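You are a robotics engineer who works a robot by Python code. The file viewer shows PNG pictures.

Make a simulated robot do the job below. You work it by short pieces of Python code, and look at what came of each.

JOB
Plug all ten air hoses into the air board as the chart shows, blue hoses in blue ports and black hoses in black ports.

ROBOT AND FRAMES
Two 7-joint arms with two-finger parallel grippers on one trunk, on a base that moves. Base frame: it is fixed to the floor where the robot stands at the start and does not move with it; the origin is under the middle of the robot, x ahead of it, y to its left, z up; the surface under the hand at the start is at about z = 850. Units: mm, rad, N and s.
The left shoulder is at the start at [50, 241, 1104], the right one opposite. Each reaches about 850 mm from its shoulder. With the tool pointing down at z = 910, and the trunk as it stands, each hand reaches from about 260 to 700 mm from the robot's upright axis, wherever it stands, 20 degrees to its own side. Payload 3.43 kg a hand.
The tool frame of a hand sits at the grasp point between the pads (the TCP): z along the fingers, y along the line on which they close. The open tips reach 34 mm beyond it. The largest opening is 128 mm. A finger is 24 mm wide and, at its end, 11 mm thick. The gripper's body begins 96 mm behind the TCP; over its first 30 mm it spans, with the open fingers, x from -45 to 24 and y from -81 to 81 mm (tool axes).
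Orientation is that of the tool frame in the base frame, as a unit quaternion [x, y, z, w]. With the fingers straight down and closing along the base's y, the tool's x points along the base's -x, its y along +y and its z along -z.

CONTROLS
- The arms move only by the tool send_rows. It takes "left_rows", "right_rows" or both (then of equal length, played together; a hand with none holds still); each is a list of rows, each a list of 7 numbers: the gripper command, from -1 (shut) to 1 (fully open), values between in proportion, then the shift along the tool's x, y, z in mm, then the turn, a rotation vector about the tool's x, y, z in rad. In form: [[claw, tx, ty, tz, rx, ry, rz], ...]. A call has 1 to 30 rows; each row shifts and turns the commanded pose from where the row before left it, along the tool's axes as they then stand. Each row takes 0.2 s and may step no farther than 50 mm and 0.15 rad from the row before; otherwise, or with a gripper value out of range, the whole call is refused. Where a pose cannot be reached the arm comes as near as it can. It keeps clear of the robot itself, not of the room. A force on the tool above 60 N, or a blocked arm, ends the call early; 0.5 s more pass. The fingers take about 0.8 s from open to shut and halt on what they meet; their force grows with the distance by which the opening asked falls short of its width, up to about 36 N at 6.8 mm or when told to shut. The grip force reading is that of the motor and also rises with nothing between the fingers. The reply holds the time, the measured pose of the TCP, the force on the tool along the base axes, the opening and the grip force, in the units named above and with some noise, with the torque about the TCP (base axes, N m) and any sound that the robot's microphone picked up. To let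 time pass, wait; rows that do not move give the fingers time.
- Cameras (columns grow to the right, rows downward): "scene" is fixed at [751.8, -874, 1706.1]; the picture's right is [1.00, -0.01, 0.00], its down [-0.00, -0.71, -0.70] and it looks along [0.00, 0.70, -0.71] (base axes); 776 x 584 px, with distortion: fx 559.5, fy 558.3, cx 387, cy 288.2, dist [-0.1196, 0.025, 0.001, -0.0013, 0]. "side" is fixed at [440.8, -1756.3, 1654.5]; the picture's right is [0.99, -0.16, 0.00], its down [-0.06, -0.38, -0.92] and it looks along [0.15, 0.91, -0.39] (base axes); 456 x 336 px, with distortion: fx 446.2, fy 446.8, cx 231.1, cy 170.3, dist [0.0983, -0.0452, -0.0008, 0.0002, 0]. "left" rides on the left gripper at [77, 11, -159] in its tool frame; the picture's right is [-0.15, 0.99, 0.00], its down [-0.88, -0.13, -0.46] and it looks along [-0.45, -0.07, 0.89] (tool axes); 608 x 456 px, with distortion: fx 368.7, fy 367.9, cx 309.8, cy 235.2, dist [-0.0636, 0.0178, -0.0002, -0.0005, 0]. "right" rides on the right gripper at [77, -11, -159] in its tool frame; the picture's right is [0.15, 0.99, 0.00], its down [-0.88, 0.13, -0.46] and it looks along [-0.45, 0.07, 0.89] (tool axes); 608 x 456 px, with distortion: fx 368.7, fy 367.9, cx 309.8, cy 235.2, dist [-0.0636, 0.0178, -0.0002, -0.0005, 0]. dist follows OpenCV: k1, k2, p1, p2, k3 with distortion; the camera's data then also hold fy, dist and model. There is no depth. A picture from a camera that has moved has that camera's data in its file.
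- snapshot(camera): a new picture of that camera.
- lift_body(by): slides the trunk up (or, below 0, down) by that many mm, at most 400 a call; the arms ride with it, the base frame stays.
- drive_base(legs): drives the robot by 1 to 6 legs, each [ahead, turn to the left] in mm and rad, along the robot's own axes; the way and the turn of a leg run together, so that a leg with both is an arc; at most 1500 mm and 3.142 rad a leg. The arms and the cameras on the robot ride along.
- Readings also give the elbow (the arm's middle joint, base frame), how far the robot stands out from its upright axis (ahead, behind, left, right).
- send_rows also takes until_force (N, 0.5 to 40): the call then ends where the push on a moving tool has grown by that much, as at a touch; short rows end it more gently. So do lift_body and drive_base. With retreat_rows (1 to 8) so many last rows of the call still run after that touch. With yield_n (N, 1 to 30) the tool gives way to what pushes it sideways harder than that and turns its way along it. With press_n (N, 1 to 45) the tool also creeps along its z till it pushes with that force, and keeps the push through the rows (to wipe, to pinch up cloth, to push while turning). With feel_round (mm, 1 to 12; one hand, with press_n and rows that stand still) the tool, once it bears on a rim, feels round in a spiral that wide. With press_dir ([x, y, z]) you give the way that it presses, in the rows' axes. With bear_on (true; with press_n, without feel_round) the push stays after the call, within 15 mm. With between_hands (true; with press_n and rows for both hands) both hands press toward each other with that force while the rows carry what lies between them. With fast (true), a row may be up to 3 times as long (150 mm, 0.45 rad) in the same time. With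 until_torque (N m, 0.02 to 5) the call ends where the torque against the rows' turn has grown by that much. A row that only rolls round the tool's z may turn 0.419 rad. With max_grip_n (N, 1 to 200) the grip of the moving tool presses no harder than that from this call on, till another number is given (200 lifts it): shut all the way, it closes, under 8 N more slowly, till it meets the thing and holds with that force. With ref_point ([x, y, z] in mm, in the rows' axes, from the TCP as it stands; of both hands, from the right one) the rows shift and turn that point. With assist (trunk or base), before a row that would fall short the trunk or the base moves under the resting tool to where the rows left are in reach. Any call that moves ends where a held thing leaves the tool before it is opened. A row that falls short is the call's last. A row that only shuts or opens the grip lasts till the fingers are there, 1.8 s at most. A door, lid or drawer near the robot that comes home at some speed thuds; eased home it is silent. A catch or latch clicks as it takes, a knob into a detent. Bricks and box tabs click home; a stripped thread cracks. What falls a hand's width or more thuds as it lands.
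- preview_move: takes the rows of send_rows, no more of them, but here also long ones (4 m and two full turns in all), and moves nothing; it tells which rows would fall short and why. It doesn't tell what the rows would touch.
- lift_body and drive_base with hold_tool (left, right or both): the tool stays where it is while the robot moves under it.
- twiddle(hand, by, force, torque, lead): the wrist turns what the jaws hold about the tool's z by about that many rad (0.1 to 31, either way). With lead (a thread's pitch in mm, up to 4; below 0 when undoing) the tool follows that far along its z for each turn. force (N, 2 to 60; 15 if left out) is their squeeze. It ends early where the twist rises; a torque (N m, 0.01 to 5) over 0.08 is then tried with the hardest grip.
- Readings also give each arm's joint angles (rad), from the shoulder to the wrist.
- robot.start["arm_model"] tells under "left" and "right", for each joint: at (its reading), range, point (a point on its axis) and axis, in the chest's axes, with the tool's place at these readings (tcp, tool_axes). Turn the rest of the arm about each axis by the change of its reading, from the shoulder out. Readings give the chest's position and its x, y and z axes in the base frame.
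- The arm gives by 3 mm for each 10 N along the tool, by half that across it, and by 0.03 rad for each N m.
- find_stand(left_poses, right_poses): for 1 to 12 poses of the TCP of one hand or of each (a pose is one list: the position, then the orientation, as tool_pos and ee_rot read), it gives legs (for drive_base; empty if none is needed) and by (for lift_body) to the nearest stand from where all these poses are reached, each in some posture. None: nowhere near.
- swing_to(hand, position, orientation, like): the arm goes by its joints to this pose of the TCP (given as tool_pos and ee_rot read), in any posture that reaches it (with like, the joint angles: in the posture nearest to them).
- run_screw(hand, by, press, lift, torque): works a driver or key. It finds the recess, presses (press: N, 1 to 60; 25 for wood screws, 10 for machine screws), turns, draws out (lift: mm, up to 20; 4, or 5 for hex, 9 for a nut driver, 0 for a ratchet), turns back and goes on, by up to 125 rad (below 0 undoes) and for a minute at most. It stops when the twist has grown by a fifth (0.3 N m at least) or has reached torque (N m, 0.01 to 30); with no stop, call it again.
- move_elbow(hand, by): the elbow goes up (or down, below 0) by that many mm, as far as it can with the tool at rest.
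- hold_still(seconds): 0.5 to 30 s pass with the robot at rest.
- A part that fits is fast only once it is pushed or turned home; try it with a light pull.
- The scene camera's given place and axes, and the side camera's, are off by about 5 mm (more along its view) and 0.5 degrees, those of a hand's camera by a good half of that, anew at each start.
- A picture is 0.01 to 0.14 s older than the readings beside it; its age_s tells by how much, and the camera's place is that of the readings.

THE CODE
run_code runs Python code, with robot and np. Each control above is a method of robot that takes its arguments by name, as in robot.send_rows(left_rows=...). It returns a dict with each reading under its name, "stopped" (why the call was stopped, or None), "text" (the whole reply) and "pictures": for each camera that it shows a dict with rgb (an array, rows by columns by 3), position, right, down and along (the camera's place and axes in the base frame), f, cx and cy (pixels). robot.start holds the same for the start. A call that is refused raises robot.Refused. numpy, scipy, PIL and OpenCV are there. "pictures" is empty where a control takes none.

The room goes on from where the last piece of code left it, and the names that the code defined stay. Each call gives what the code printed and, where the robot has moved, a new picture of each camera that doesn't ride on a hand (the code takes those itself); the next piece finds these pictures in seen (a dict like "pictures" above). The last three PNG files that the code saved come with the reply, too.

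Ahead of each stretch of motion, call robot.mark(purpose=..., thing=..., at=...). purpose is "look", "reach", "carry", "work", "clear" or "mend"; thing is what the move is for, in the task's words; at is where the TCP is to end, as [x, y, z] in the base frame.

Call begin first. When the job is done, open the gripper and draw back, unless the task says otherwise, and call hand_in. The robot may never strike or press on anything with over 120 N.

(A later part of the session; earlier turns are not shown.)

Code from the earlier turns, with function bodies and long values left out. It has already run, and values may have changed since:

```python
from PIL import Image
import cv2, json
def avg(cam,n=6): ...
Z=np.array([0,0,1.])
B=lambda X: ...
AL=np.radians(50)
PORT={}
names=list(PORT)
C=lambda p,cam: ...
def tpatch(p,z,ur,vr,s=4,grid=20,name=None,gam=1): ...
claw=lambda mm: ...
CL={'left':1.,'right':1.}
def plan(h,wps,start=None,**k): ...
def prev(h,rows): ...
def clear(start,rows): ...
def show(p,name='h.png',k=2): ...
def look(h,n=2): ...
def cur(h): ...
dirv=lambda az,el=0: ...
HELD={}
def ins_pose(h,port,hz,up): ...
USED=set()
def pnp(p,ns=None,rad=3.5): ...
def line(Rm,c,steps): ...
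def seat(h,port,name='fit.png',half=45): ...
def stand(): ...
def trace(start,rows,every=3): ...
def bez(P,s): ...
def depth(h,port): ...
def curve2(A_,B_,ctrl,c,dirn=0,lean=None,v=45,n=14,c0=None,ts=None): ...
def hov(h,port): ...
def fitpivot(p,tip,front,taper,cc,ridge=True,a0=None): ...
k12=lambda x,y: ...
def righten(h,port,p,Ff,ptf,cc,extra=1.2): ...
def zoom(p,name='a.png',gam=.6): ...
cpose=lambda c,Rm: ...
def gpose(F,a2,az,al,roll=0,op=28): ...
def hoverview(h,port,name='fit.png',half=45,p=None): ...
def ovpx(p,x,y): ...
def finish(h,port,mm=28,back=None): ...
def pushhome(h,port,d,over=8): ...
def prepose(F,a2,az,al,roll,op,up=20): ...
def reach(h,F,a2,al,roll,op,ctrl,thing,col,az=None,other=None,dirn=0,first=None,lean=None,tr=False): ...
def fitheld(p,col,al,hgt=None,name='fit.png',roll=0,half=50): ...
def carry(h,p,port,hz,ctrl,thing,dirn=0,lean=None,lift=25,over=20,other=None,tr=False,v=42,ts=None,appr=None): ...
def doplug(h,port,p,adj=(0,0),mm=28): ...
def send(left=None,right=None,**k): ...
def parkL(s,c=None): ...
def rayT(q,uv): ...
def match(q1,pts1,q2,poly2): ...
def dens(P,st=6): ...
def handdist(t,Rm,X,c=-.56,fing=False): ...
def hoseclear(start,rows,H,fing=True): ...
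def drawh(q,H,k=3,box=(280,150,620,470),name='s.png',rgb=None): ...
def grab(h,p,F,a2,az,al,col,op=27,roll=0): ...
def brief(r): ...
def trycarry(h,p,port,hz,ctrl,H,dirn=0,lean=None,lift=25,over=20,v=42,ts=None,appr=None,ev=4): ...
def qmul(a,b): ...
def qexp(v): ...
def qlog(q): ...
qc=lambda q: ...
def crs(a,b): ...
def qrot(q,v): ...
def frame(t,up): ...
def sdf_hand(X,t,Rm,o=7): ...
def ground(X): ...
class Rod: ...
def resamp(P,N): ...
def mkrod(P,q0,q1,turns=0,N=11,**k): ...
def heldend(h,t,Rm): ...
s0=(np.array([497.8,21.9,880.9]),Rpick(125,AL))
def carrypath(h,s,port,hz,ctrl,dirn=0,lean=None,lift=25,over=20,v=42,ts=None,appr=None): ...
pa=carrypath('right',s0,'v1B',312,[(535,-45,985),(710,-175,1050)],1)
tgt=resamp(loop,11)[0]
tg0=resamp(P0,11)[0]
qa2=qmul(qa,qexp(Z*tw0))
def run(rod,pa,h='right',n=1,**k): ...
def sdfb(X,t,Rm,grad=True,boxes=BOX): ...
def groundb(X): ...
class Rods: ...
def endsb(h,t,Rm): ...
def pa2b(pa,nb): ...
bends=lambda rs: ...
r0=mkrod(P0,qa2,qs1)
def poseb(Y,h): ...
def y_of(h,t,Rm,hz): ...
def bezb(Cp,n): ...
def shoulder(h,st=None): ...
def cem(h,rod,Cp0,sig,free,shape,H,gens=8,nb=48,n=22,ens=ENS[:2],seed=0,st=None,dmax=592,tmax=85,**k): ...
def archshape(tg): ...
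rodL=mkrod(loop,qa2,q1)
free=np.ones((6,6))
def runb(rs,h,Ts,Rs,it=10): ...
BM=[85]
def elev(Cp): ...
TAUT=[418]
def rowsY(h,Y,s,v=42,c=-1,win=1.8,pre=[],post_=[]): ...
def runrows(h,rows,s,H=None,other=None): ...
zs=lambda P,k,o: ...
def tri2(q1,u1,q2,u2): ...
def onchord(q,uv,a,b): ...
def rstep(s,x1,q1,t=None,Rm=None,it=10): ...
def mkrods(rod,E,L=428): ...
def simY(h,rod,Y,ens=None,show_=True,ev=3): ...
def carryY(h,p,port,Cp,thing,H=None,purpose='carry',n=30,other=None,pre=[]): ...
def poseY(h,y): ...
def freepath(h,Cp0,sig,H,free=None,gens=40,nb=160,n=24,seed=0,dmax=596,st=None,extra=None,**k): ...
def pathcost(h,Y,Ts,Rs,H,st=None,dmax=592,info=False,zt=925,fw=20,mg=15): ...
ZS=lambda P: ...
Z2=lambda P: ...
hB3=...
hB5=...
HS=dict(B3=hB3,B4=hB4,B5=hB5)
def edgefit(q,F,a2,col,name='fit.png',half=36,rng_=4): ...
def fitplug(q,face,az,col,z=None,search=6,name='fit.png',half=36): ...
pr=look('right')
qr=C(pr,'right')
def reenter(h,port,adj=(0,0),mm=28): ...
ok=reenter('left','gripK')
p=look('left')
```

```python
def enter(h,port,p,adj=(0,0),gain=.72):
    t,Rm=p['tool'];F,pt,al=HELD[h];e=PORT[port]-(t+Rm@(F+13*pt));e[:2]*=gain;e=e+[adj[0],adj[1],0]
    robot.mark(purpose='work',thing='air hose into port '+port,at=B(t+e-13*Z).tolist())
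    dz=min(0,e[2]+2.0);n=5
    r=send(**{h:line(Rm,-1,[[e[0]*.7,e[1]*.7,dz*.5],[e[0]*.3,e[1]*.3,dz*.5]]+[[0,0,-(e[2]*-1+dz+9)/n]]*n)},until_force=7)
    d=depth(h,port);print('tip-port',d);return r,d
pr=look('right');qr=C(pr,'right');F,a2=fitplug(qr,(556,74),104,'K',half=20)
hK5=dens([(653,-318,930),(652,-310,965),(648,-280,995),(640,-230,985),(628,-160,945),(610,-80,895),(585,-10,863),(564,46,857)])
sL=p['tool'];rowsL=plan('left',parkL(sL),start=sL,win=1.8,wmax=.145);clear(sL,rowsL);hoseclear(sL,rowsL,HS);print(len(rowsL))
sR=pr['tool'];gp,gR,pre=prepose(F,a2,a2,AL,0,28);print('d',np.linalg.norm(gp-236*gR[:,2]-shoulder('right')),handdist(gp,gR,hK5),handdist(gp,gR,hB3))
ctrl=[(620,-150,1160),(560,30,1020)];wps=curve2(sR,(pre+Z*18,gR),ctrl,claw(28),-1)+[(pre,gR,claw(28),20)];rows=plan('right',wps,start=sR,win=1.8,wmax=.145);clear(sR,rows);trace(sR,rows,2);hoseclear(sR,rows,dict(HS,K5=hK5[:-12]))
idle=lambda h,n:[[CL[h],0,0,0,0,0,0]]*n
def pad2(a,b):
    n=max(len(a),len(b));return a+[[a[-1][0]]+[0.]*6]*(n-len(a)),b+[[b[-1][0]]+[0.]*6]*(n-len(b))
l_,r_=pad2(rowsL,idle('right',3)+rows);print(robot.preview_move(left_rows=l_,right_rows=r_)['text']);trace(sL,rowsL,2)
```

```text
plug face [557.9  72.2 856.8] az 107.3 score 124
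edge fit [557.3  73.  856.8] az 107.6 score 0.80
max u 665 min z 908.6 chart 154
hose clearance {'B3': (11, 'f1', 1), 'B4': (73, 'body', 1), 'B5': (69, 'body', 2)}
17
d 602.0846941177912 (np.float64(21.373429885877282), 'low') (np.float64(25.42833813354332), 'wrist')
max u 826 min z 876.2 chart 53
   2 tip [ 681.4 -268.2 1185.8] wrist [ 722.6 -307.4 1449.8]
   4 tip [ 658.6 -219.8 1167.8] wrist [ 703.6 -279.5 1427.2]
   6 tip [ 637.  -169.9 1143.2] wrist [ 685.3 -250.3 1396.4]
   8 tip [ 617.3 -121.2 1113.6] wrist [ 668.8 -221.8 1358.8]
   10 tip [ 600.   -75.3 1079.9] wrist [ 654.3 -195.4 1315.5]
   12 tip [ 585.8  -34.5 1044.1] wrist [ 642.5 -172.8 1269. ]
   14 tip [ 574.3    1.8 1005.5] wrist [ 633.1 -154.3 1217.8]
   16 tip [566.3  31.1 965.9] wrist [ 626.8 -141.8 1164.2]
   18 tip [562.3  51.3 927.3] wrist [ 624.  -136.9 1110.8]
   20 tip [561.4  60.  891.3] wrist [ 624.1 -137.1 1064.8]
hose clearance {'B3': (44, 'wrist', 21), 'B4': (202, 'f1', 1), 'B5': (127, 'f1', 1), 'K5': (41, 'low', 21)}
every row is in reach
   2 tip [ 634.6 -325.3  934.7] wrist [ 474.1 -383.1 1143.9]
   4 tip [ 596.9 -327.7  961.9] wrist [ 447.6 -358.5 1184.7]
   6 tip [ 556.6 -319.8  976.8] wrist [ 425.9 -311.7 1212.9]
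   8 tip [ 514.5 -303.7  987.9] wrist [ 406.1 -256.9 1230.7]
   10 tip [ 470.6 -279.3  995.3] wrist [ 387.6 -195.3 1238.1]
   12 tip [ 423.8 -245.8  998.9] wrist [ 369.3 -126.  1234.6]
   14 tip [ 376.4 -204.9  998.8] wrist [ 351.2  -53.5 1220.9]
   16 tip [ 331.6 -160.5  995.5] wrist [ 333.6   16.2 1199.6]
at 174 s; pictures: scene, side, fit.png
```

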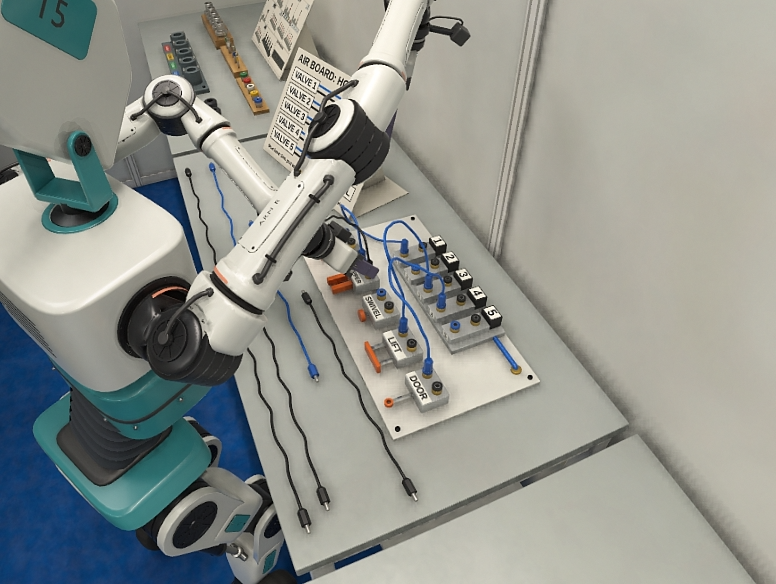

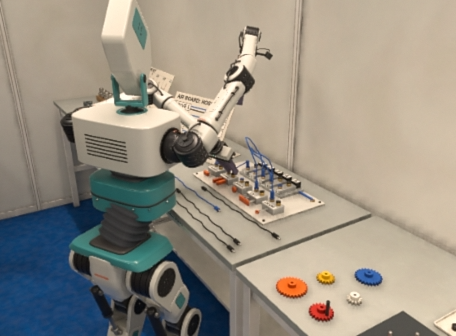

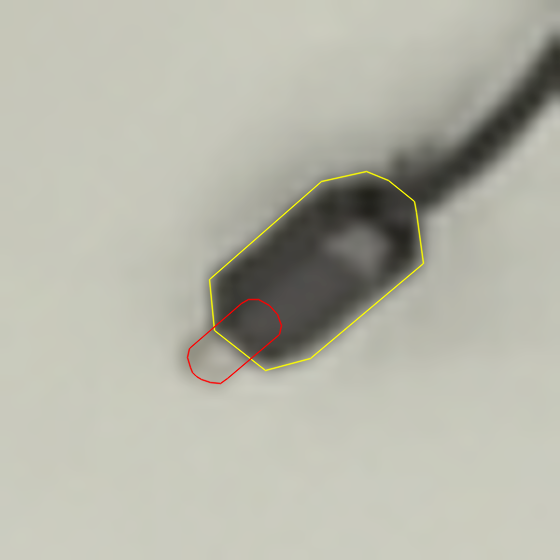

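```python
def reach(h,F,a2,al,roll,op,ctrl,thing,col,az=None,other=None,dirn=0,first=None,lean=None,tr=False,wait=0,H=None,dry=False):
    az=a2 if az is None else az;gp,gR,pre=prepose(F,a2,az,al,roll,op);s=cur(h);A_=s if first is None else first
    wps=([] if first is None else [(first[0],first[1],CL[h],30)])+curve2(A_,(pre+Z*18,gR),ctrl,claw(op),dirn,lean,c0=CL[h])+[(pre,gR,claw(op),20)]
    rows=plan(h,wps,start=s,win=1.8,wmax=.145);clear(s,rows);print('d %.0f'%np.linalg.norm(gp-236*gR[:,2]-shoulder(h)))
    if tr:trace(s,rows,2)
    if H:hoseclear(s,rows,H)
    rows=idle(h,wait)+rows;o='left' if h=='right' else 'right';a={h:rows}
    if other is not None:a[h],a[o]=pad2(rows,other)
    dn=line(gR,claw(op),[gp-pre])
    if other is not None and len(a[h])<30:tx=robot.preview_move(**{h+'_rows':a[h]+dn,o+'_rows':a[o]+[[a[o][-1][0]]+[0.]*6]})['text'];print(len(a[h]),tx)
    else:tx=prev(h,rows+dn)['text']
    if 'every row is in reach' not in tx:raise RuntimeError('not in reach')
    if dry:return
    robot.mark(purpose='reach',thing=thing,at=B(gp).tolist())
    r=send(**a);p=look(h);F,a2=fitplug(C(p,h),F,a2,col,z=F[2]);return p,F,a2
p,F,a2=reach('right',F,a2,AL,0,28,ctrl,'free end of the black gripper hose','K',az=101,dirn=-1,other=rowsL,wait=2);show(p)
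```

```text
max u 826 min z 876.2 chart 56
d 586
23 every row is in reach
t 178.8 []
   left [ 326.7 -130.1 1020.3] F [-0.7  0.5  0.8] open 28.4 q [1.65, 1.22, -1.58, 2.07, -0.83, 1.39, -1.31] elb [  41.1  109.4 1182.3]
   right [566.2  36.1 907.6] F [-0.5  0.8 -0.5] open 28.2 q [1.38, -0.1, -1.65, 0.82, -1.23, 0.6, -0.59] elb [ 542.  -430.  1111.6]
plug face [556.2  72.7 856.8] az 105.6 score 1016
edge fit [555.8  74.3 856.8] az 106.7 score 0.70
at 179 s; pictures: scene, side, fit.png, h.png
```

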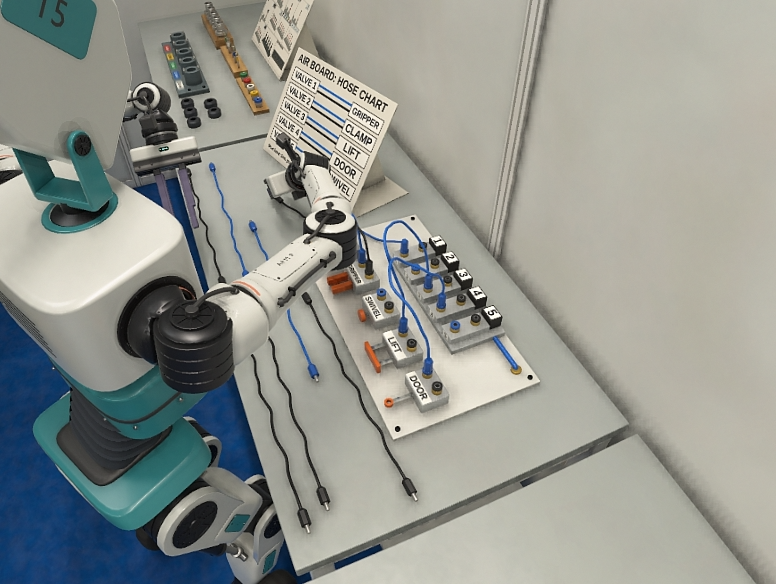

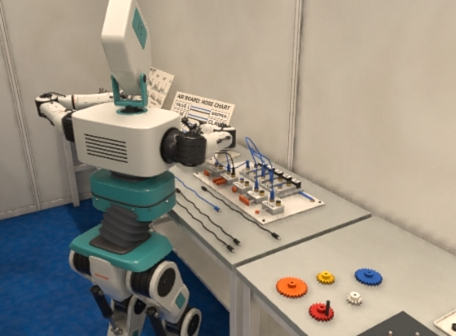

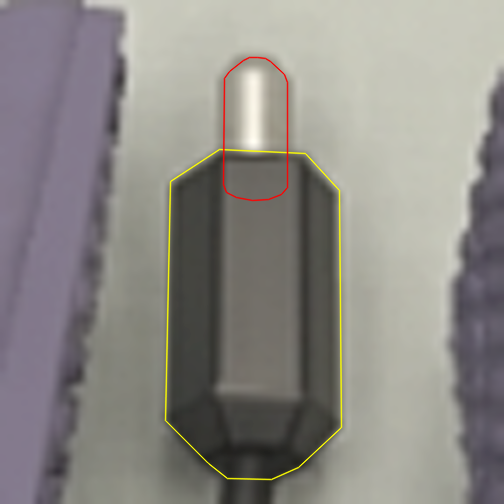

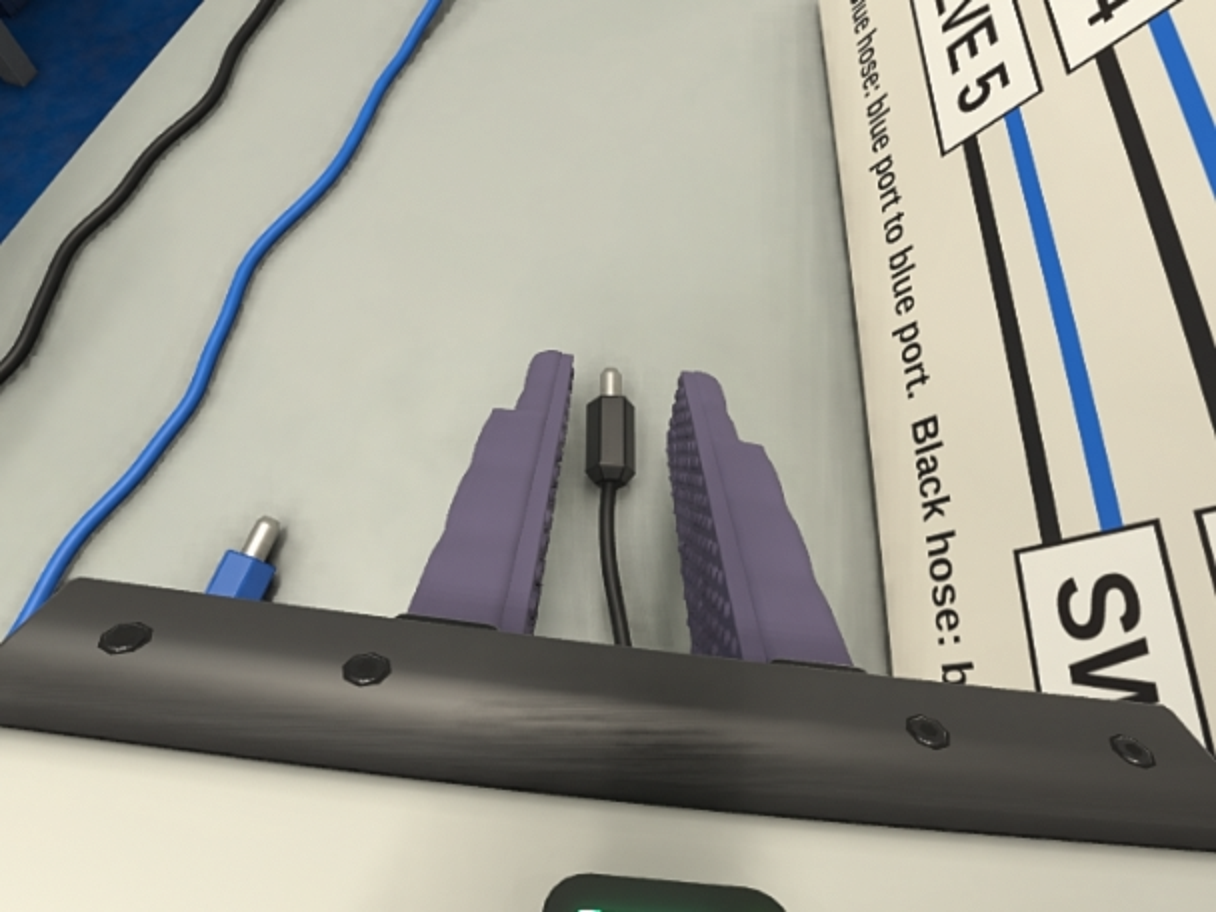

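```python
p=grab('right',p,F,a2,103,AL,'K',28);HK=HELD['right']
PR=np.array([(kt,fr,gr,ft) for kt in (1,) for fr in (0.02,.08,.15,.3,.7,1.5) for gr in (.02,.035,.05,.07,.1,.14) for ft in (.02,.15,.35,.6,1)])
rs=mkrods(r0,PR);o=runb(rs,'right',*pa2b([s0+(0,)]+pa+pa[-1:]*6,len(PR)),it=14);e=np.linalg.norm(o[:,-1]-tgt,axis=-1).mean(1);b1=bends(rs)
rs=mkrods(r0,PR);o=runb(rs,'right',*pa2b([s0+(0,)]*6,len(PR)),it=14);e0=np.linalg.norm(o[:,-1]-tg0,axis=-1).mean(1)
rs=mkrods(rodL,PR);o=runb(rs,'right',*pa2b(pa[-1:]*12,len(PR)),it=14);e3=np.linalg.norm(o[:,-1]-tgt,axis=-1).mean(1)
rF=mkrod(hB3[::4].tolist()+[hB3[-1]],qa2,frame(-Z,dirv(-48)));tgF=rF.pts();print(np.degrees(np.linalg.norm(rF.joints()[0][:,:2],axis=1)).astype(int))
rs=mkrods(rF,PR)
for k in range(14):rs.step(np.tile(rF.x1,(len(PR),1)),rs.q1,None,None,12)
e4=np.linalg.norm(rs.pts()-tgF,axis=-1).mean(1)
rA=mkrod(hB5[::4].tolist()+[hB5[-1]],frame(Z,dirv(200)),frame(-Z,dirv(262)));tgA=rA.pts();rs=mkrods(rA,PR)
for k in range(14):rs.step(np.tile(rA.x1,(len(PR),1)),rs.q1,None,None,12)
e5=np.linalg.norm(rs.pts()-tgA,axis=-1).mean(1)
for i in np.argsort(e+e0+e3+e4+e5)[:22]:print(PR[i].tolist(),'carry %.0f pick %.0f loop %.0f flop %.0f arch %.0f'%(e[i],e0[i],e3[i],e4[i],e5[i]),b1[i].astype(int).tolist())
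```

```text
max u 659 min z 849.3 chart 44
4 rows: every row is in reach
t 180.7 []
   right [563.4  42.9 881.1] F [-1.7  1.5  2.4] open 14.5 q [1.3, -0.17, -1.58, 0.65, -1.18, 0.64, -0.79] elb [ 522.7 -416.6 1095.1]
corner [559.3  61.4 849.6] flat False hgt seen 7.2
held: hgt 7.2 slide -0.2 edge 7.2
Traceback (most recent call last):
  File "code115", line 6, in <module>
    rF=mkrod(hB3[::4].tolist()+[hB3[-1]],qa2,frame(-Z,dirv(-48)));tgF=rF.pts();print(np.degrees(np.linalg.norm(rF.joints()[0][:,:2],axis=1)).astype(int))
  File "code85", line 58, in mkrod
    X,L_=resamp(P,N);q=[];c=q0;Tn=list(np.diff(X,axis=0))+[qrot(q1,Z)]
         ~~~~~~^^^^^
  File "code85", line 56, in resamp
    D=dens(P,2);c=np.r_[0,np.cumsum(np.linalg.norm(np.diff(D,axis=0),axis=1))];return np.array([np.interp(np.linspace(0,c[-1],N+1),c,D[:,k]) for k in range(3)]).T,c[-1]
  File "code75", line 3, in dens
    tck,u=splprep(P.T,s=0,k=min(3,len(P)-1));L_=np.linalg.norm(np.diff(P,axis=0),axis=1).sum();return np.array(splev(np.linspace(0,1,int(L_/st)+2),tck)).T
          ~~~~~~~^^^^^^^^^^^^^^^^^^^^^^^^^^^
ValueError: Invalid inputs.
at 181 s; pictures: scene, side, fit.png
```

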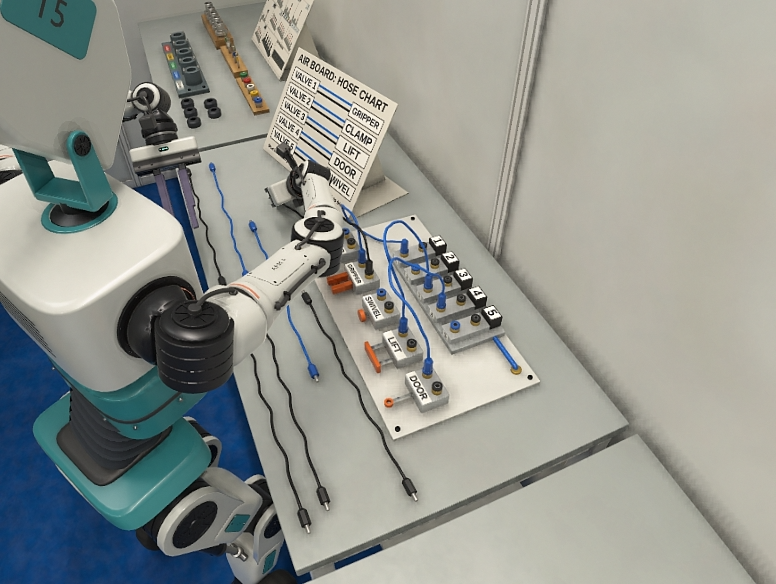

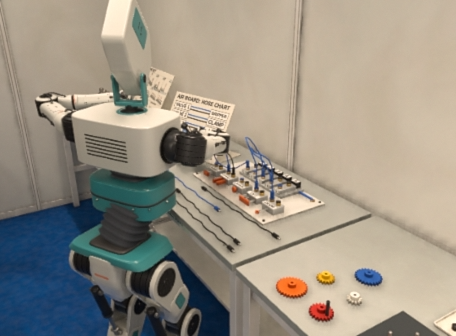

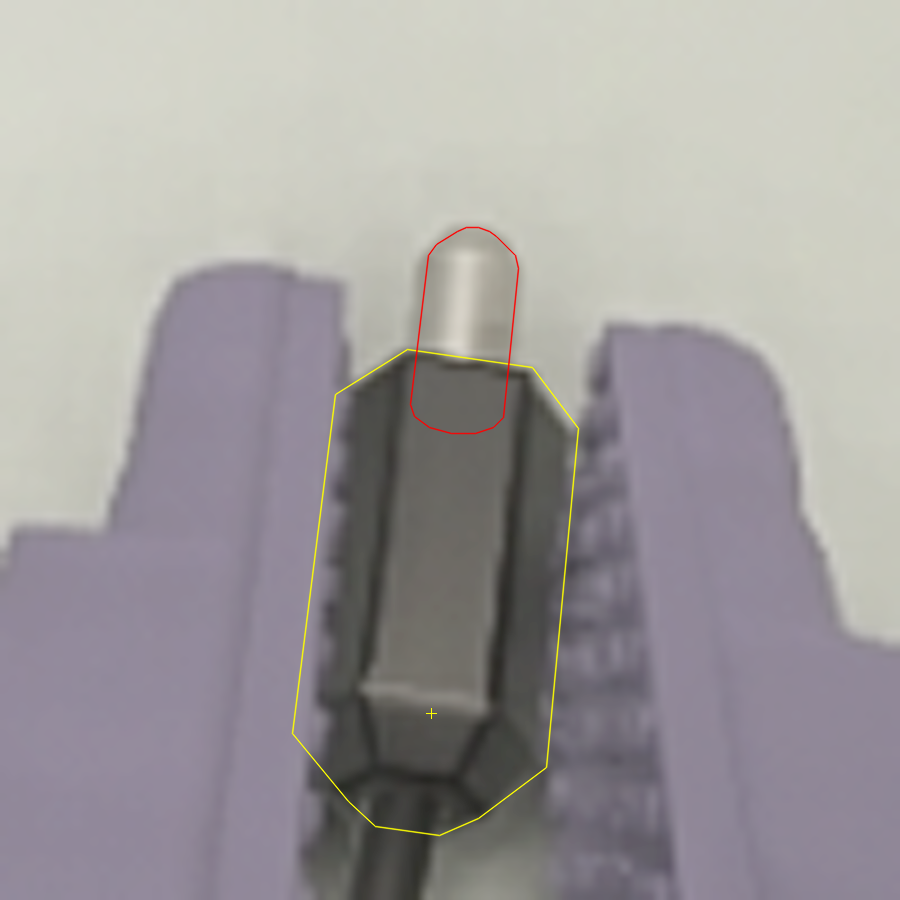

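```python
sub=lambda X,n=14:X[np.round(np.linspace(0,len(X)-1,n)).astype(int)]
rF=mkrod(sub(hB3),qa2,frame(-Z,dirv(-48)));tgF=rF.pts();print(np.degrees(np.linalg.norm(rF.joints()[0][:,:2],axis=1)).astype(int))
rs=mkrods(rF,PR)
for k in range(14):rs.step(np.tile(rF.x1,(len(PR),1)),rs.q1,None,None,12)
e4=np.linalg.norm(rs.pts()-tgF,axis=-1).mean(1)
rA=mkrod(sub(hB5),frame(Z,dirv(200)),frame(-Z,dirv(262)));tgA=rA.pts();rs=mkrods(rA,PR);print(np.degrees(np.linalg.norm(rA.joints()[0][:,:2],axis=1)).astype(int))
for k in range(14):rs.step(np.tile(rA.x1,(len(PR),1)),rs.q1,None,None,12)
e5=np.linalg.norm(rs.pts()-tgA,axis=-1).mean(1)
for i in np.argsort(e+e0+e3+e4+e5)[:26]:print(PR[i].tolist(),'carry %.0f pick %.0f loop %.0f flop %.0f arch %.0f'%(e[i],e0[i],e3[i],e4[i],e5[i]),b1[i].astype(int).tolist())
zoom(p)
```

```text
len 436 twist 97
[ 21  43  32  19  33  39  28  42  30  15   2 129]
len 444 twist -173
[11 12 15 24 22 24 50 42  7 10 15 11]
[1.0, 1.5, 0.035, 0.6] carry 39 pick 12 loop 3 flop 1 arch 2 [34, 49, 30, 11, 8, 39, 67, 56, 28, 8, 15, 122]
[1.0, 0.7, 0.07, 0.6] carry 30 pick 18 loop 5 flop 4 arch 3 [42, 39, 24, 8, 20, 53, 62, 51, 31, 27, 68, 91]
[1.0, 1.5, 0.05, 1.0] carry 40 pick 13 loop 3 flop 2 arch 2 [40, 52, 30, 10, 16, 66, 71, 44, 20, 24, 67, 76]
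[1.0, 0.7, 0.05, 0.6] carry 35 pick 13 loop 4 flop 9 arch 2 [38, 39, 24, 10, 17, 46, 62, 51, 31, 16, 33, 107]
[1.0, 1.5, 0.035, 1.0] carry 47 pick 12 loop 3 flop 2 arch 2 [45, 38, 22, 8, 18, 60, 68, 46, 15, 6, 49, 87]
[1.0, 1.5, 0.02, 0.6] carry 49 pick 11 loop 3 flop 3 arch 1 [38, 39, 25, 9, 13, 42, 68, 46, 21, 4, 6, 118]
[1.0, 0.7, 0.035, 0.35] carry 48 pick 12 loop 4 flop 8 arch 1 [42, 38, 24, 9, 13, 38, 60, 53, 29, 7, 7, 130]
[1.0, 1.5, 0.02, 1.0] carry 59 pick 11 loop 3 flop 6 arch 1 [51, 29, 19, 8, 24, 59, 65, 31, 10, 1, 46, 75]
[1.0, 0.7, 0.05, 1.0] carry 41 pick 13 loop 5 flop 23 arch 2 [46, 33, 18, 9, 28, 59, 63, 48, 24, 23, 59, 76]
[1.0, 1.5, 0.07, 1.0] carry 59 pick 15 loop 4 flop 5 arch 3 [37, 49, 29, 7, 16, 66, 68, 56, 21, 49, 104, 100]
[1.0, 0.7, 0.035, 0.6] carry 49 pick 12 loop 4 flop 21 arch 1 [43, 33, 20, 9, 19, 46, 60, 48, 24, 5, 24, 107]
[1.0, 0.7, 0.02, 0.35] carry 53 pick 11 loop 5 flop 24 arch 2 [42, 31, 20, 9, 16, 38, 56, 49, 25, 4, 5, 117]
[1.0, 1.5, 0.02, 0.35] carry 84 pick 12 loop 3 flop 2 arch 1 [35, 50, 26, 9, 8, 20, 57, 57, 45, 40, 8, 101]
[1.0, 0.3, 0.07, 0.6] carry 33 pick 21 loop 13 flop 32 arch 4 [39, 28, 17, 15, 27, 47, 59, 46, 33, 29, 41, 96]
[1.0, 1.5, 0.1, 1.0] carry 68 pick 21 loop 6 flop 7 arch 5 [37, 52, 28, 6, 17, 66, 66, 58, 22, 40, 102, 111]
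[1.0, 0.3, 0.07, 0.35] carry 50 pick 23 loop 14 flop 15 arch 6 [42, 33, 19, 10, 20, 40, 52, 49, 30, 16, 25, 125]
[1.0, 0.7, 0.02, 0.6] carry 56 pick 11 loop 6 flop 41 arch 1 [39, 26, 15, 7, 21, 44, 56, 43, 20, 2, 16, 87]
[1.0, 0.3, 0.05, 0.35] carry 55 pick 14 loop 9 flop 35 arch 3 [43, 32, 18, 10, 21, 40, 52, 46, 26, 6, 16, 114]
[1.0, 0.7, 0.035, 1.0] carry 58 pick 11 loop 7 flop 39 arch 1 [51, 31, 17, 9, 26, 56, 61, 38, 10, 11, 51, 68]
[1.0, 0.7, 0.07, 1.0] carry 83 pick 16 loop 4 flop 11 arch 3 [45, 52, 35, 19, 42, 66, 58, 37, 23, 41, 70, 83]
[1.0, 0.7, 0.02, 0.15] carry 92 pick 11 loop 7 flop 10 arch 2 [51, 36, 25, 12, 13, 27, 50, 53, 50, 35, 6, 96]
[1.0, 0.3, 0.07, 1.0] carry 35 pick 19 loop 19 flop 50 arch 4 [42, 29, 21, 23, 37, 57, 55, 46, 39, 38, 56, 65]
[1.0, 0.7, 0.02, 0.02] carry 97 pick 11 loop 14 flop 5 arch 2 [54, 37, 26, 14, 12, 25, 47, 61, 52, 28, 1, 95]
[1.0, 1.5, 0.02, 0.15] carry 112 pick 12 loop 4 flop 2 arch 1 [44, 56, 37, 15, 11, 28, 66, 71, 39, 10, 2, 105]
[1.0, 0.7, 0.1, 0.6] carry 68 pick 34 loop 17 flop 8 arch 7 [44, 43, 25, 6, 22, 54, 59, 53, 34, 34, 93, 134]
[1.0, 1.5, 0.02, 0.02] carry 113 pick 12 loop 5 flop 2 arch 2 [40, 56, 37, 15, 11, 33, 68, 68, 41, 9, 1, 98]
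at 181 s; pictures: a.png
```

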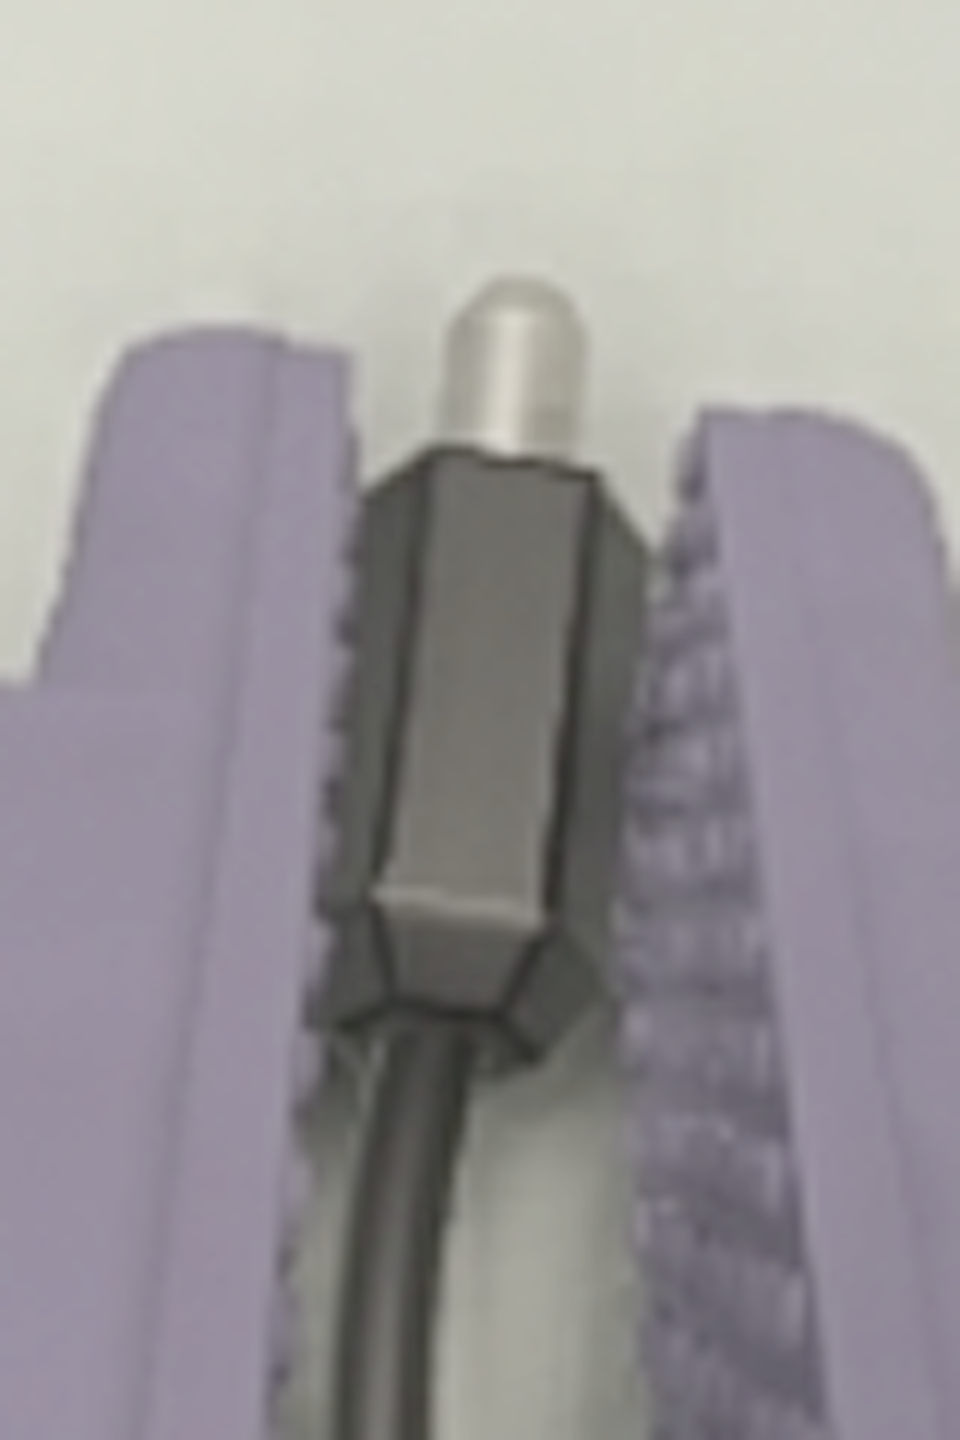

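```python
ENS=np.array([(1,1.5,.04,.65),(1,.7,.06,.6),(1,.7,.03,.25)])
_pc=pathcost
def pathcost(h,Y,Ts,Rs,H,st=None,dmax=592,**k):
    c=_pc(h,Y,Ts,Rs,H,st,dmax,**k);st=st or stand();dv=Ts-236*Rs[...,2]-shoulder(h,st);d=np.linalg.norm(dv,axis=-1);rl=lambda x:np.maximum(x,0)
    c['q6']=rl(np.degrees(np.arccos(np.clip((dv*Rs[...,2]).sum(-1)/d,-1,1)))-120).max(1)*2
    lat=(dv@dirv(np.degrees(st[2])+90))*(1 if h=='right' else -1);x=np.degrees(np.arcsin(lat/d)-np.arccos(np.minimum(d/615,1)));c['q2']=rl(x-np.maximum(15,np.maximum(x[:,:1],x[:,-1:]))).max(1)*4
    return c
s=p['tool'];x1,q1=heldend('right',*s);rodK5=mkrod(np.r_[sub(hK5,9)[:-1],[x1]],frame(Z,dirv(200)),q1)
A_=(s[0]+Z*15,s[1]);y0=y_of('right',*A_,103);y1=np.r_[PORT['v1K']+Z*12,-66,90,0]
tg=[(653,-318,930),(648,-300,1005),(668,-268,1070),(725,-250,1095),(778,-255,1065),(795,-275,1005),(793,-288,955)];BM[0]=105;TAUT[0]=412;RK=[]
for k_,I in enumerate([[(550,60,1080,80,0,0),(600,-100,1330,0,40,0),(740,-180,1250,-70,95,0),(790,-250,1080,-68,92,0)],[(520,60,1000,90,40,0),(540,-50,1150,0,90,0),(680,-130,1200,-60,95,0),(790,-230,1080,-68,92,0)]]):
    RK.append(cem('right',rodK5,np.array([y0]+I+[y1]),[45,50,50,25,25,25],free,archshape(tg),HS,gens=45,seed=k_,tmax=42,dmax=598,ens=ENS,n=22))
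    simY('right',rodK5,bezb(RK[-1][0][None],24)[0])
```

```text
len 453 twist 72
gens 35 cost 31 {'rows': 19.6, 'shape': 11.3, 'bmax': 0.3} [10, 21, 4, 14, 32, 36, 33, 29, 21, 14, 14, 14] 43s
[[553, 87, 872, 103, 0, 0], [418, 94, 1185, 53, -20, 28], [578, -101, 1394, -30, -7, 112], [640, -350, 1225, -63, 90, -7], [858, -504, 1079, -80, 95, -11], [793, -288, 914, -66, 90, 0]]
end [[653, -318, 930], [658, -313, 968], [657, -295, 1003], [654, -275, 1036], [660, -259, 1071], [685, -250, 1099], [723, -248, 1107], [760, -251, 1094], [785, -260, 1066], [797, -271, 1031], [799, -282, 993], [793, -288, 955]]
[553, 87, 872, 103, 0, 0] [19, 47, 30, 14, 3, 0, 1, 4, 5, 8, 12, 7] [[639, -231, 975], [620, -128, 924], [590, -26, 878]]
[508, 63, 1047, 68, -7, 22] [13, 39, 24, 11, 2, 1, 1, 4, 6, 8, 11, 54] [[633, -243, 1000], [584, -137, 1000], [527, -36, 1010]]
[519, -8, 1167, 31, 0, 40] [14, 33, 15, 6, 1, 1, 1, 4, 5, 8, 13, 83] [[627, -251, 1013], [570, -159, 1056], [510, -76, 1111]]
[561, -105, 1226, -3, 17, 44] [7, 33, 16, 6, 1, 2, 4, 16, 18, 13, 15, 85] [[621, -265, 1020], [554, -186, 1075], [510, -128, 1161]]
[622, -212, 1228, -32, 40, 35] [5, 32, 16, 6, 1, 6, 20, 28, 23, 14, 15, 79] [[616, -272, 1023], [544, -204, 1084], [541, -187, 1192]]
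[690, -307, 1183, -53, 64, 19] [3, 30, 15, 5, 5, 20, 29, 30, 23, 14, 15, 69] [[617, -279, 1027], [559, -226, 1110], [608, -255, 1203]]
[753, -368, 1107, -65, 81, 4] [1, 25, 12, 2, 17, 26, 30, 31, 23, 13, 14, 53] [[627, -286, 1035], [615, -257, 1141], [698, -315, 1180]]
[797, -371, 1015, -70, 90, -3] [1, 21, 6, 10, 24, 28, 31, 31, 23, 13, 14, 31] [[642, -291, 1041], [681, -280, 1141], [772, -335, 1119]]
[793, -288, 914, -66, 90, 0] [6, 20, 3, 16, 32, 33, 31, 31, 23, 13, 13, 16] [[652, -283, 1039], [724, -255, 1109], [797, -270, 1030]]
end [[655, -300, 1004], [652, -283, 1039], [659, -269, 1075], [686, -260, 1101], [724, -255, 1109], [761, -254, 1095], [786, -260, 1066], [797, -270, 1030], [799, -280, 993]] bend 33 bmax 86
end [[641, -295, 1003], [636, -280, 1038], [646, -268, 1074], [675, -263, 1100], [713, -261, 1106], [750, -264, 1093], [777, -271, 1066], [794, -279, 1031], [799, -285, 993]] bend 33 bmax 78
end [[653, -288, 1001], [653, -265, 1032], [661, -245, 1065], [685, -232, 1092], [723, -228, 1102], [759, -232, 1089], [784, -242, 1061], [795, -257, 1026], [797, -273, 991]] bend 35 bmax 109
gens 34 cost 35 {'rows': 20.3, 'shape': 11.7, 'bmax': 2.7} [4, 23, 5, 16, 35, 36, 28, 25, 22, 17, 16, 14] 43s
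[[553, 87, 872, 103, 0, 0], [533, 84, 1095, 24, -6, 60], [452, 32, 1248, -8, 45, 13], [609, -232, 1288, -57, 30, 76], [809, -477, 1269, -90, 129, -51], [793, -288, 914, -66, 90, 0]]
end [[653, -318, 930], [656, -318, 969], [652, -303, 1005], [647, -285, 1039], [653, -269, 1074], [680, -259, 1100], [719, -254, 1105], [755, -255, 1092], [783, -262, 1065], [797, -272, 1031], [800, -282, 993], [793, -288, 955]]
[553, 87, 872, 103, 0, 0] [19, 47, 30, 14, 3, 0, 1, 4, 5, 8, 12, 7] [[639, -231, 975], [620, -128, 924], [590, -26, 878]]
[536, 75, 1000, 60, 3, 24] [12, 44, 27, 13, 3, 1, 2, 4, 6, 8, 12, 57] [[640, -241, 995], [599, -133, 982], [548, -28, 978]]
[527, 35, 1102, 25, 14, 33] [16, 41, 15, 6, 2, 1, 1, 4, 5, 7, 12, 84] [[629, -242, 1002], [576, -142, 1028], [520, -47, 1065]]
[542, -36, 1175, -4, 28, 34] [9, 36, 14, 5, 1, 1, 1, 4, 8, 12, 16, 97] [[626, -257, 1016], [568, -170, 1068], [512, -92, 1132]]
[583, -130, 1218, -30, 45, 29] [2, 35, 14, 6, 1, 2, 4, 16, 22, 17, 18, 92] [[618, -275, 1024], [549, -206, 1088], [515, -150, 1179]]
[646, -231, 1224, -51, 65, 18] [6, 32, 14, 5, 0, 6, 16, 25, 25, 18, 18, 86] [[618, -291, 1031], [551, -239, 1111], [562, -216, 1217]]
[717, -314, 1185, -67, 84, 2] [8, 27, 13, 3, 5, 16, 23, 26, 26, 19, 18, 79] [[624, -302, 1037], [581, -266, 1138], [643, -281, 1226]]
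[774, -346, 1089, -73, 97, -10] [9, 25, 11, 2, 19, 27, 25, 27, 26, 19, 18, 56] [[629, -305, 1039], [631, -286, 1148], [730, -321, 1177]]
[793, -288, 914, -66, 90, 0] [7, 23, 6, 18, 34, 32, 26, 27, 25, 17, 16, 19] [[648, -299, 1042], [723, -265, 1106], [800, -270, 1030]]
end [[652, -313, 1006], [648, -299, 1042], [657, -285, 1078], [685, -274, 1102], [723, -265, 1106], [759, -261, 1093], [787, -262, 1066], [800, -270, 1030], [802, -280, 992]] bend 34 bmax 97
end [[640, -300, 1004], [633, -284, 1039], [642, -271, 1074], [672, -261, 1098], [710, -257, 1101], [747, -258, 1088], [776, -264, 1064], [794, -274, 1031], [800, -283, 993]] bend 35 bmax 88
end [[652, -289, 1001], [650, -264, 1030], [656, -241, 1061], [680, -225, 1088], [717, -219, 1096], [753, -222, 1083], [779, -234, 1056], [792, -251, 1024], [796, -270, 990]] bend 37 bmax 125
at 181 s; pictures: none, as the robot has not moved
```

```python
def carryY(h,p,port,Cp,thing,H=None,purpose='carry',n=30,other=None,lift=0,v=47,dry=False):
    s=p['tool'];Y=bezb(np.array(Cp)[None],n)[0];hp,hR=ins_pose(h,port,Y[-1,3],9);Y=Y[:-1];Y=Y[:max(i for i in range(len(Y)) if Y[i,2]>PORT[port][2]+24)+1]
    rows=rowsY(h,Y,s,v=v,pre=[(s[0]+Z*lift,s[1],-1,25)] if lift else [],post_=[(hp+Z*10,hR,-1,36),(hp,hR,-1,16)]);print('rows',len(rows))
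    if dry:clear(s,rows);hoseclear(s,rows,H);prev(h,rows);return
    robot.mark(purpose=purpose,thing=thing,at=B(hp).tolist())
    r=runrows(h,rows,s,H,other);return hov(h,port)
Cp=np.array([y0,(450,80,1150,58,-10,22),(570,-90,1370,-25,5,85),(670,-290,1235,-63,90,-5),(830,-400,1085,-76,95,-8),y1]);simY('right',rodK5,bezb(Cp[None],24)[0],ev=0)
carryY('right',p,'v1K',Cp,'',HS,lift=15,dry=True)
```

```text
end [[678, -347, 996], [689, -336, 1031], [699, -314, 1062], [716, -288, 1086], [745, -264, 1096], [779, -248, 1087], [805, -245, 1058], [814, -254, 1021], [808, -270, 986]] bend 39 bmax 91
end [[658, -292, 1002], [657, -265, 1029], [665, -237, 1056], [689, -216, 1077], [726, -207, 1084], [763, -212, 1074], [790, -229, 1051], [803, -250, 1021], [804, -272, 989]] bend 34 bmax 80
end [[667, -390, 925], [671, -425, 908], [688, -458, 897], [722, -478, 896], [759, -468, 904], [777, -436, 914], [778, -397, 922], [777, -360, 931], [781, -323, 943]] bend 115 bmax 167
rows 30
max u 921 min z 857.7 chart 56
hose clearance {'B3': (27, 'f1', 30), 'B4': (76, 'body', 30), 'B5': (42, 'body', 30)}
30 rows: every row is in reach
at 181 s; pictures: scene, side
```

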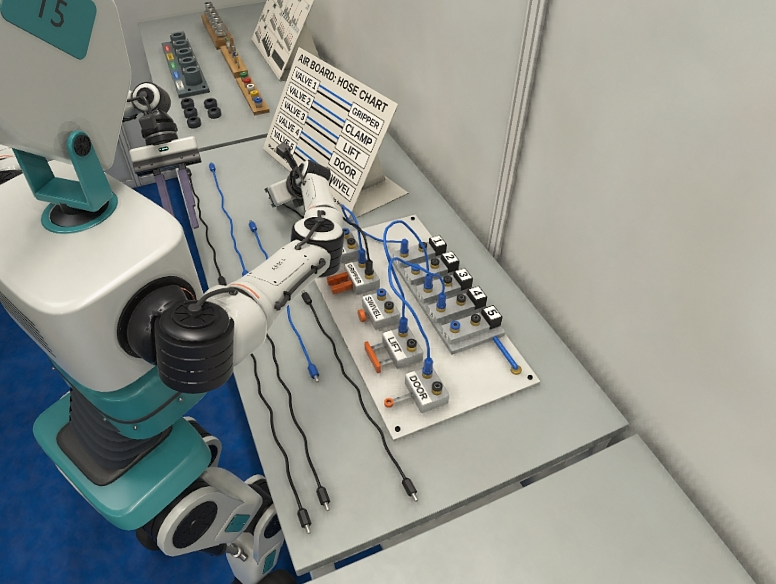

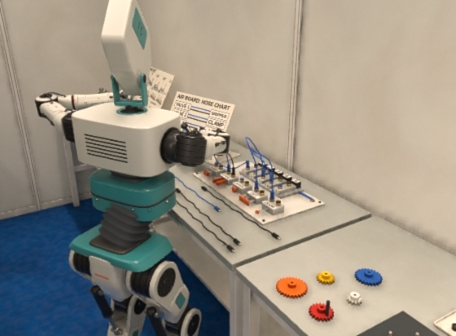

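```python
ENS=np.array([(1,1.5,.04,.65,1),(1,.7,.06,.6,2),(1,.7,.03,.25,3),(2,2.5,.035,.8,4),(1,1.2,.04,.35,5)])
ENSW=np.array([(kt,fr,gr,ft,10+i) for i,(kt,fr,gr,ft) in enumerate([(1,1.5,.04,.65),(1,.7,.06,.6),(1,.7,.03,.25),(2,2.5,.035,.8),(1,1.2,.04,.35),(1,.4,.03,.1),(1,1.5,.05,1),(1,.7,.045,.45)]*3)])
WAV=np.random.default_rng(7).standard_normal((64,11,3))*[1,1,0]*.11
def mkrods(rod,E,L=431):
    rs=Rods(rod,len(E),E[:,2]*(E[:,1]+.4),E[:,1],E[:,0],L);rs.ft=E[:,3]
    if E.shape[1]>4:rs.q=qmul(rs.q,qexp(WAV[E[:,4].astype(int)]))
    return rs
def robust(h,rod,Cp,shape,n=24):
    o,rs=simY(h,rod,bezb(np.array(Cp)[None],n)[0],ENSW,show_=False);print('shape',np.round(shape(o[:,-1],bends(rs))).astype(int).tolist(),'bmax',int(np.median(rs.bh.max((1,2)))),'mid',np.round(np.median(o[:,-1,3:10:2],0)).astype(int).tolist())
for c_ in (RK[0][0],RK[1][0],Cp):robust('right',rodK5,c_,archshape(tg))
RK.append(cem('right',rodK5,RK[0][0],[40,45,45,20,20,25],free,archshape(tg),HS,gens=45,seed=7,tmax=75,dmax=598,ens=ENS,n=22));robust('right',rodK5,RK[-1][0],archshape(tg))
print(np.round(bezb(RK[-1][0][None],10)[0]).astype(int))
```

```text
shape [16, 16, 19, 38, 40, 157, 38, 20, 13, 13, 13, 45, 38, 50, 40, 12, 9, 14, 16, 36, 21, 32, 50, 12] bmax 86 mid [[652, -271, 1035], [686, -247, 1097], [760, -255, 1093], [797, -273, 1029]]
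shape [14, 14, 24, 34, 42, 140, 32, 17, 9, 12, 15, 35, 39, 137, 34, 11, 14, 13, 179, 31, 21, 38, 40, 12] bmax 96 mid [[649, -295, 1036], [684, -270, 1098], [758, -264, 1089], [797, -275, 1030]]
shape [27, 33, 131, 155, 56, 164, 25, 28, 21, 12, 154, 45, 74, 159, 30, 22, 33, 13, 180, 61, 169, 140, 39, 29] bmax 94 mid [[669, -332, 1016], [703, -299, 1076], [770, -269, 1074], [801, -264, 1021]]
gens 43 cost 34 {'rows': 19.8, 'shape': 14.0} [4, 24, 6, 16, 33, 36, 31, 29, 23, 15, 15, 12] 76s
[[553, 87, 872, 103, 0, 0], [322, 43, 1196, 61, -7, 8], [589, -109, 1398, -24, -13, 148], [646, -335, 1190, -86, 110, 10], [859, -509, 1131, -80, 77, 0], [793, -288, 914, -66, 90, 0]]
end [[653, -318, 930], [656, -318, 969], [653, -302, 1005], [648, -283, 1039], [655, -266, 1074], [681, -257, 1101], [719, -256, 1109], [756, -254, 1095], [782, -261, 1067], [795, -274, 1032], [799, -282, 994], [793, -288, 955]]
shape [16, 19, 15, 12, 30, 50, 21, 15, 11, 14, 11, 23, 26, 47, 20, 10, 11, 15, 12, 19, 14, 30, 31, 15] bmax 88 mid [[643, -273, 1036], [680, -250, 1099], [754, -253, 1093], [790, -272, 1031]]
[[ 553   87  872  103    0    0]
 [ 481   54 1019   78   -3   13]
 [ 473    3 1131   49    0   34]
 [ 502  -63 1201   18   10   50]
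 [ 553 -139 1231  -11   26   56]
 [ 613 -218 1228  -36   44   51]
 [ 674 -291 1198  -56   61   38]
 [ 730 -348 1149  -68   75   23]
 [ 776 -377 1086  -73   83   10]
 [ 802 -362 1010  -72   86    2]
 [ 793 -288  914  -66   90    0]]
at 181 s; pictures: none, as the robot has not moved
```

```python
p=carryY('right',p,'v1K',RK[-1][0],'black gripper hose to valve 1',HS,lift=15)
sd=avg('side',3);Image.fromarray(cv2.resize(sd['rgb'][100:220,200:320],None,fx=7,fy=7,interpolation=cv2.INTER_CUBIC)).save('a.png')
```

```text
rows 31
max u 916 min z 857.5 chart 56
hose clearance {'B3': (27, 'f1', 31), 'B4': (76, 'body', 31), 'B5': (42, 'body', 31)}
30 rows: every row is in reach
t 188.0 []
   right [ 803.5 -312.9  956.5] F [-0.   0.4  0.2] open 14.3 q [1.46, 0.55, -1.44, 0.7, -1.01, 1.4, 1.75] elb [ 613.1 -617.4 1144.4]
pnp [-0.7 -0.7 -0.2  0.2 -0.1  0.2] [('v1K', 0.1), ('v2B', 0.1), ('v2K', 0.1)]
port seen-model [ 0.1 -0.1  0. ] score 43 tip-port(model) [ 0.1 -3.1  8.9] axis [   0.1   -0.5 -100. ]
at 188 s; pictures: scene, side, h.png, a.png
```

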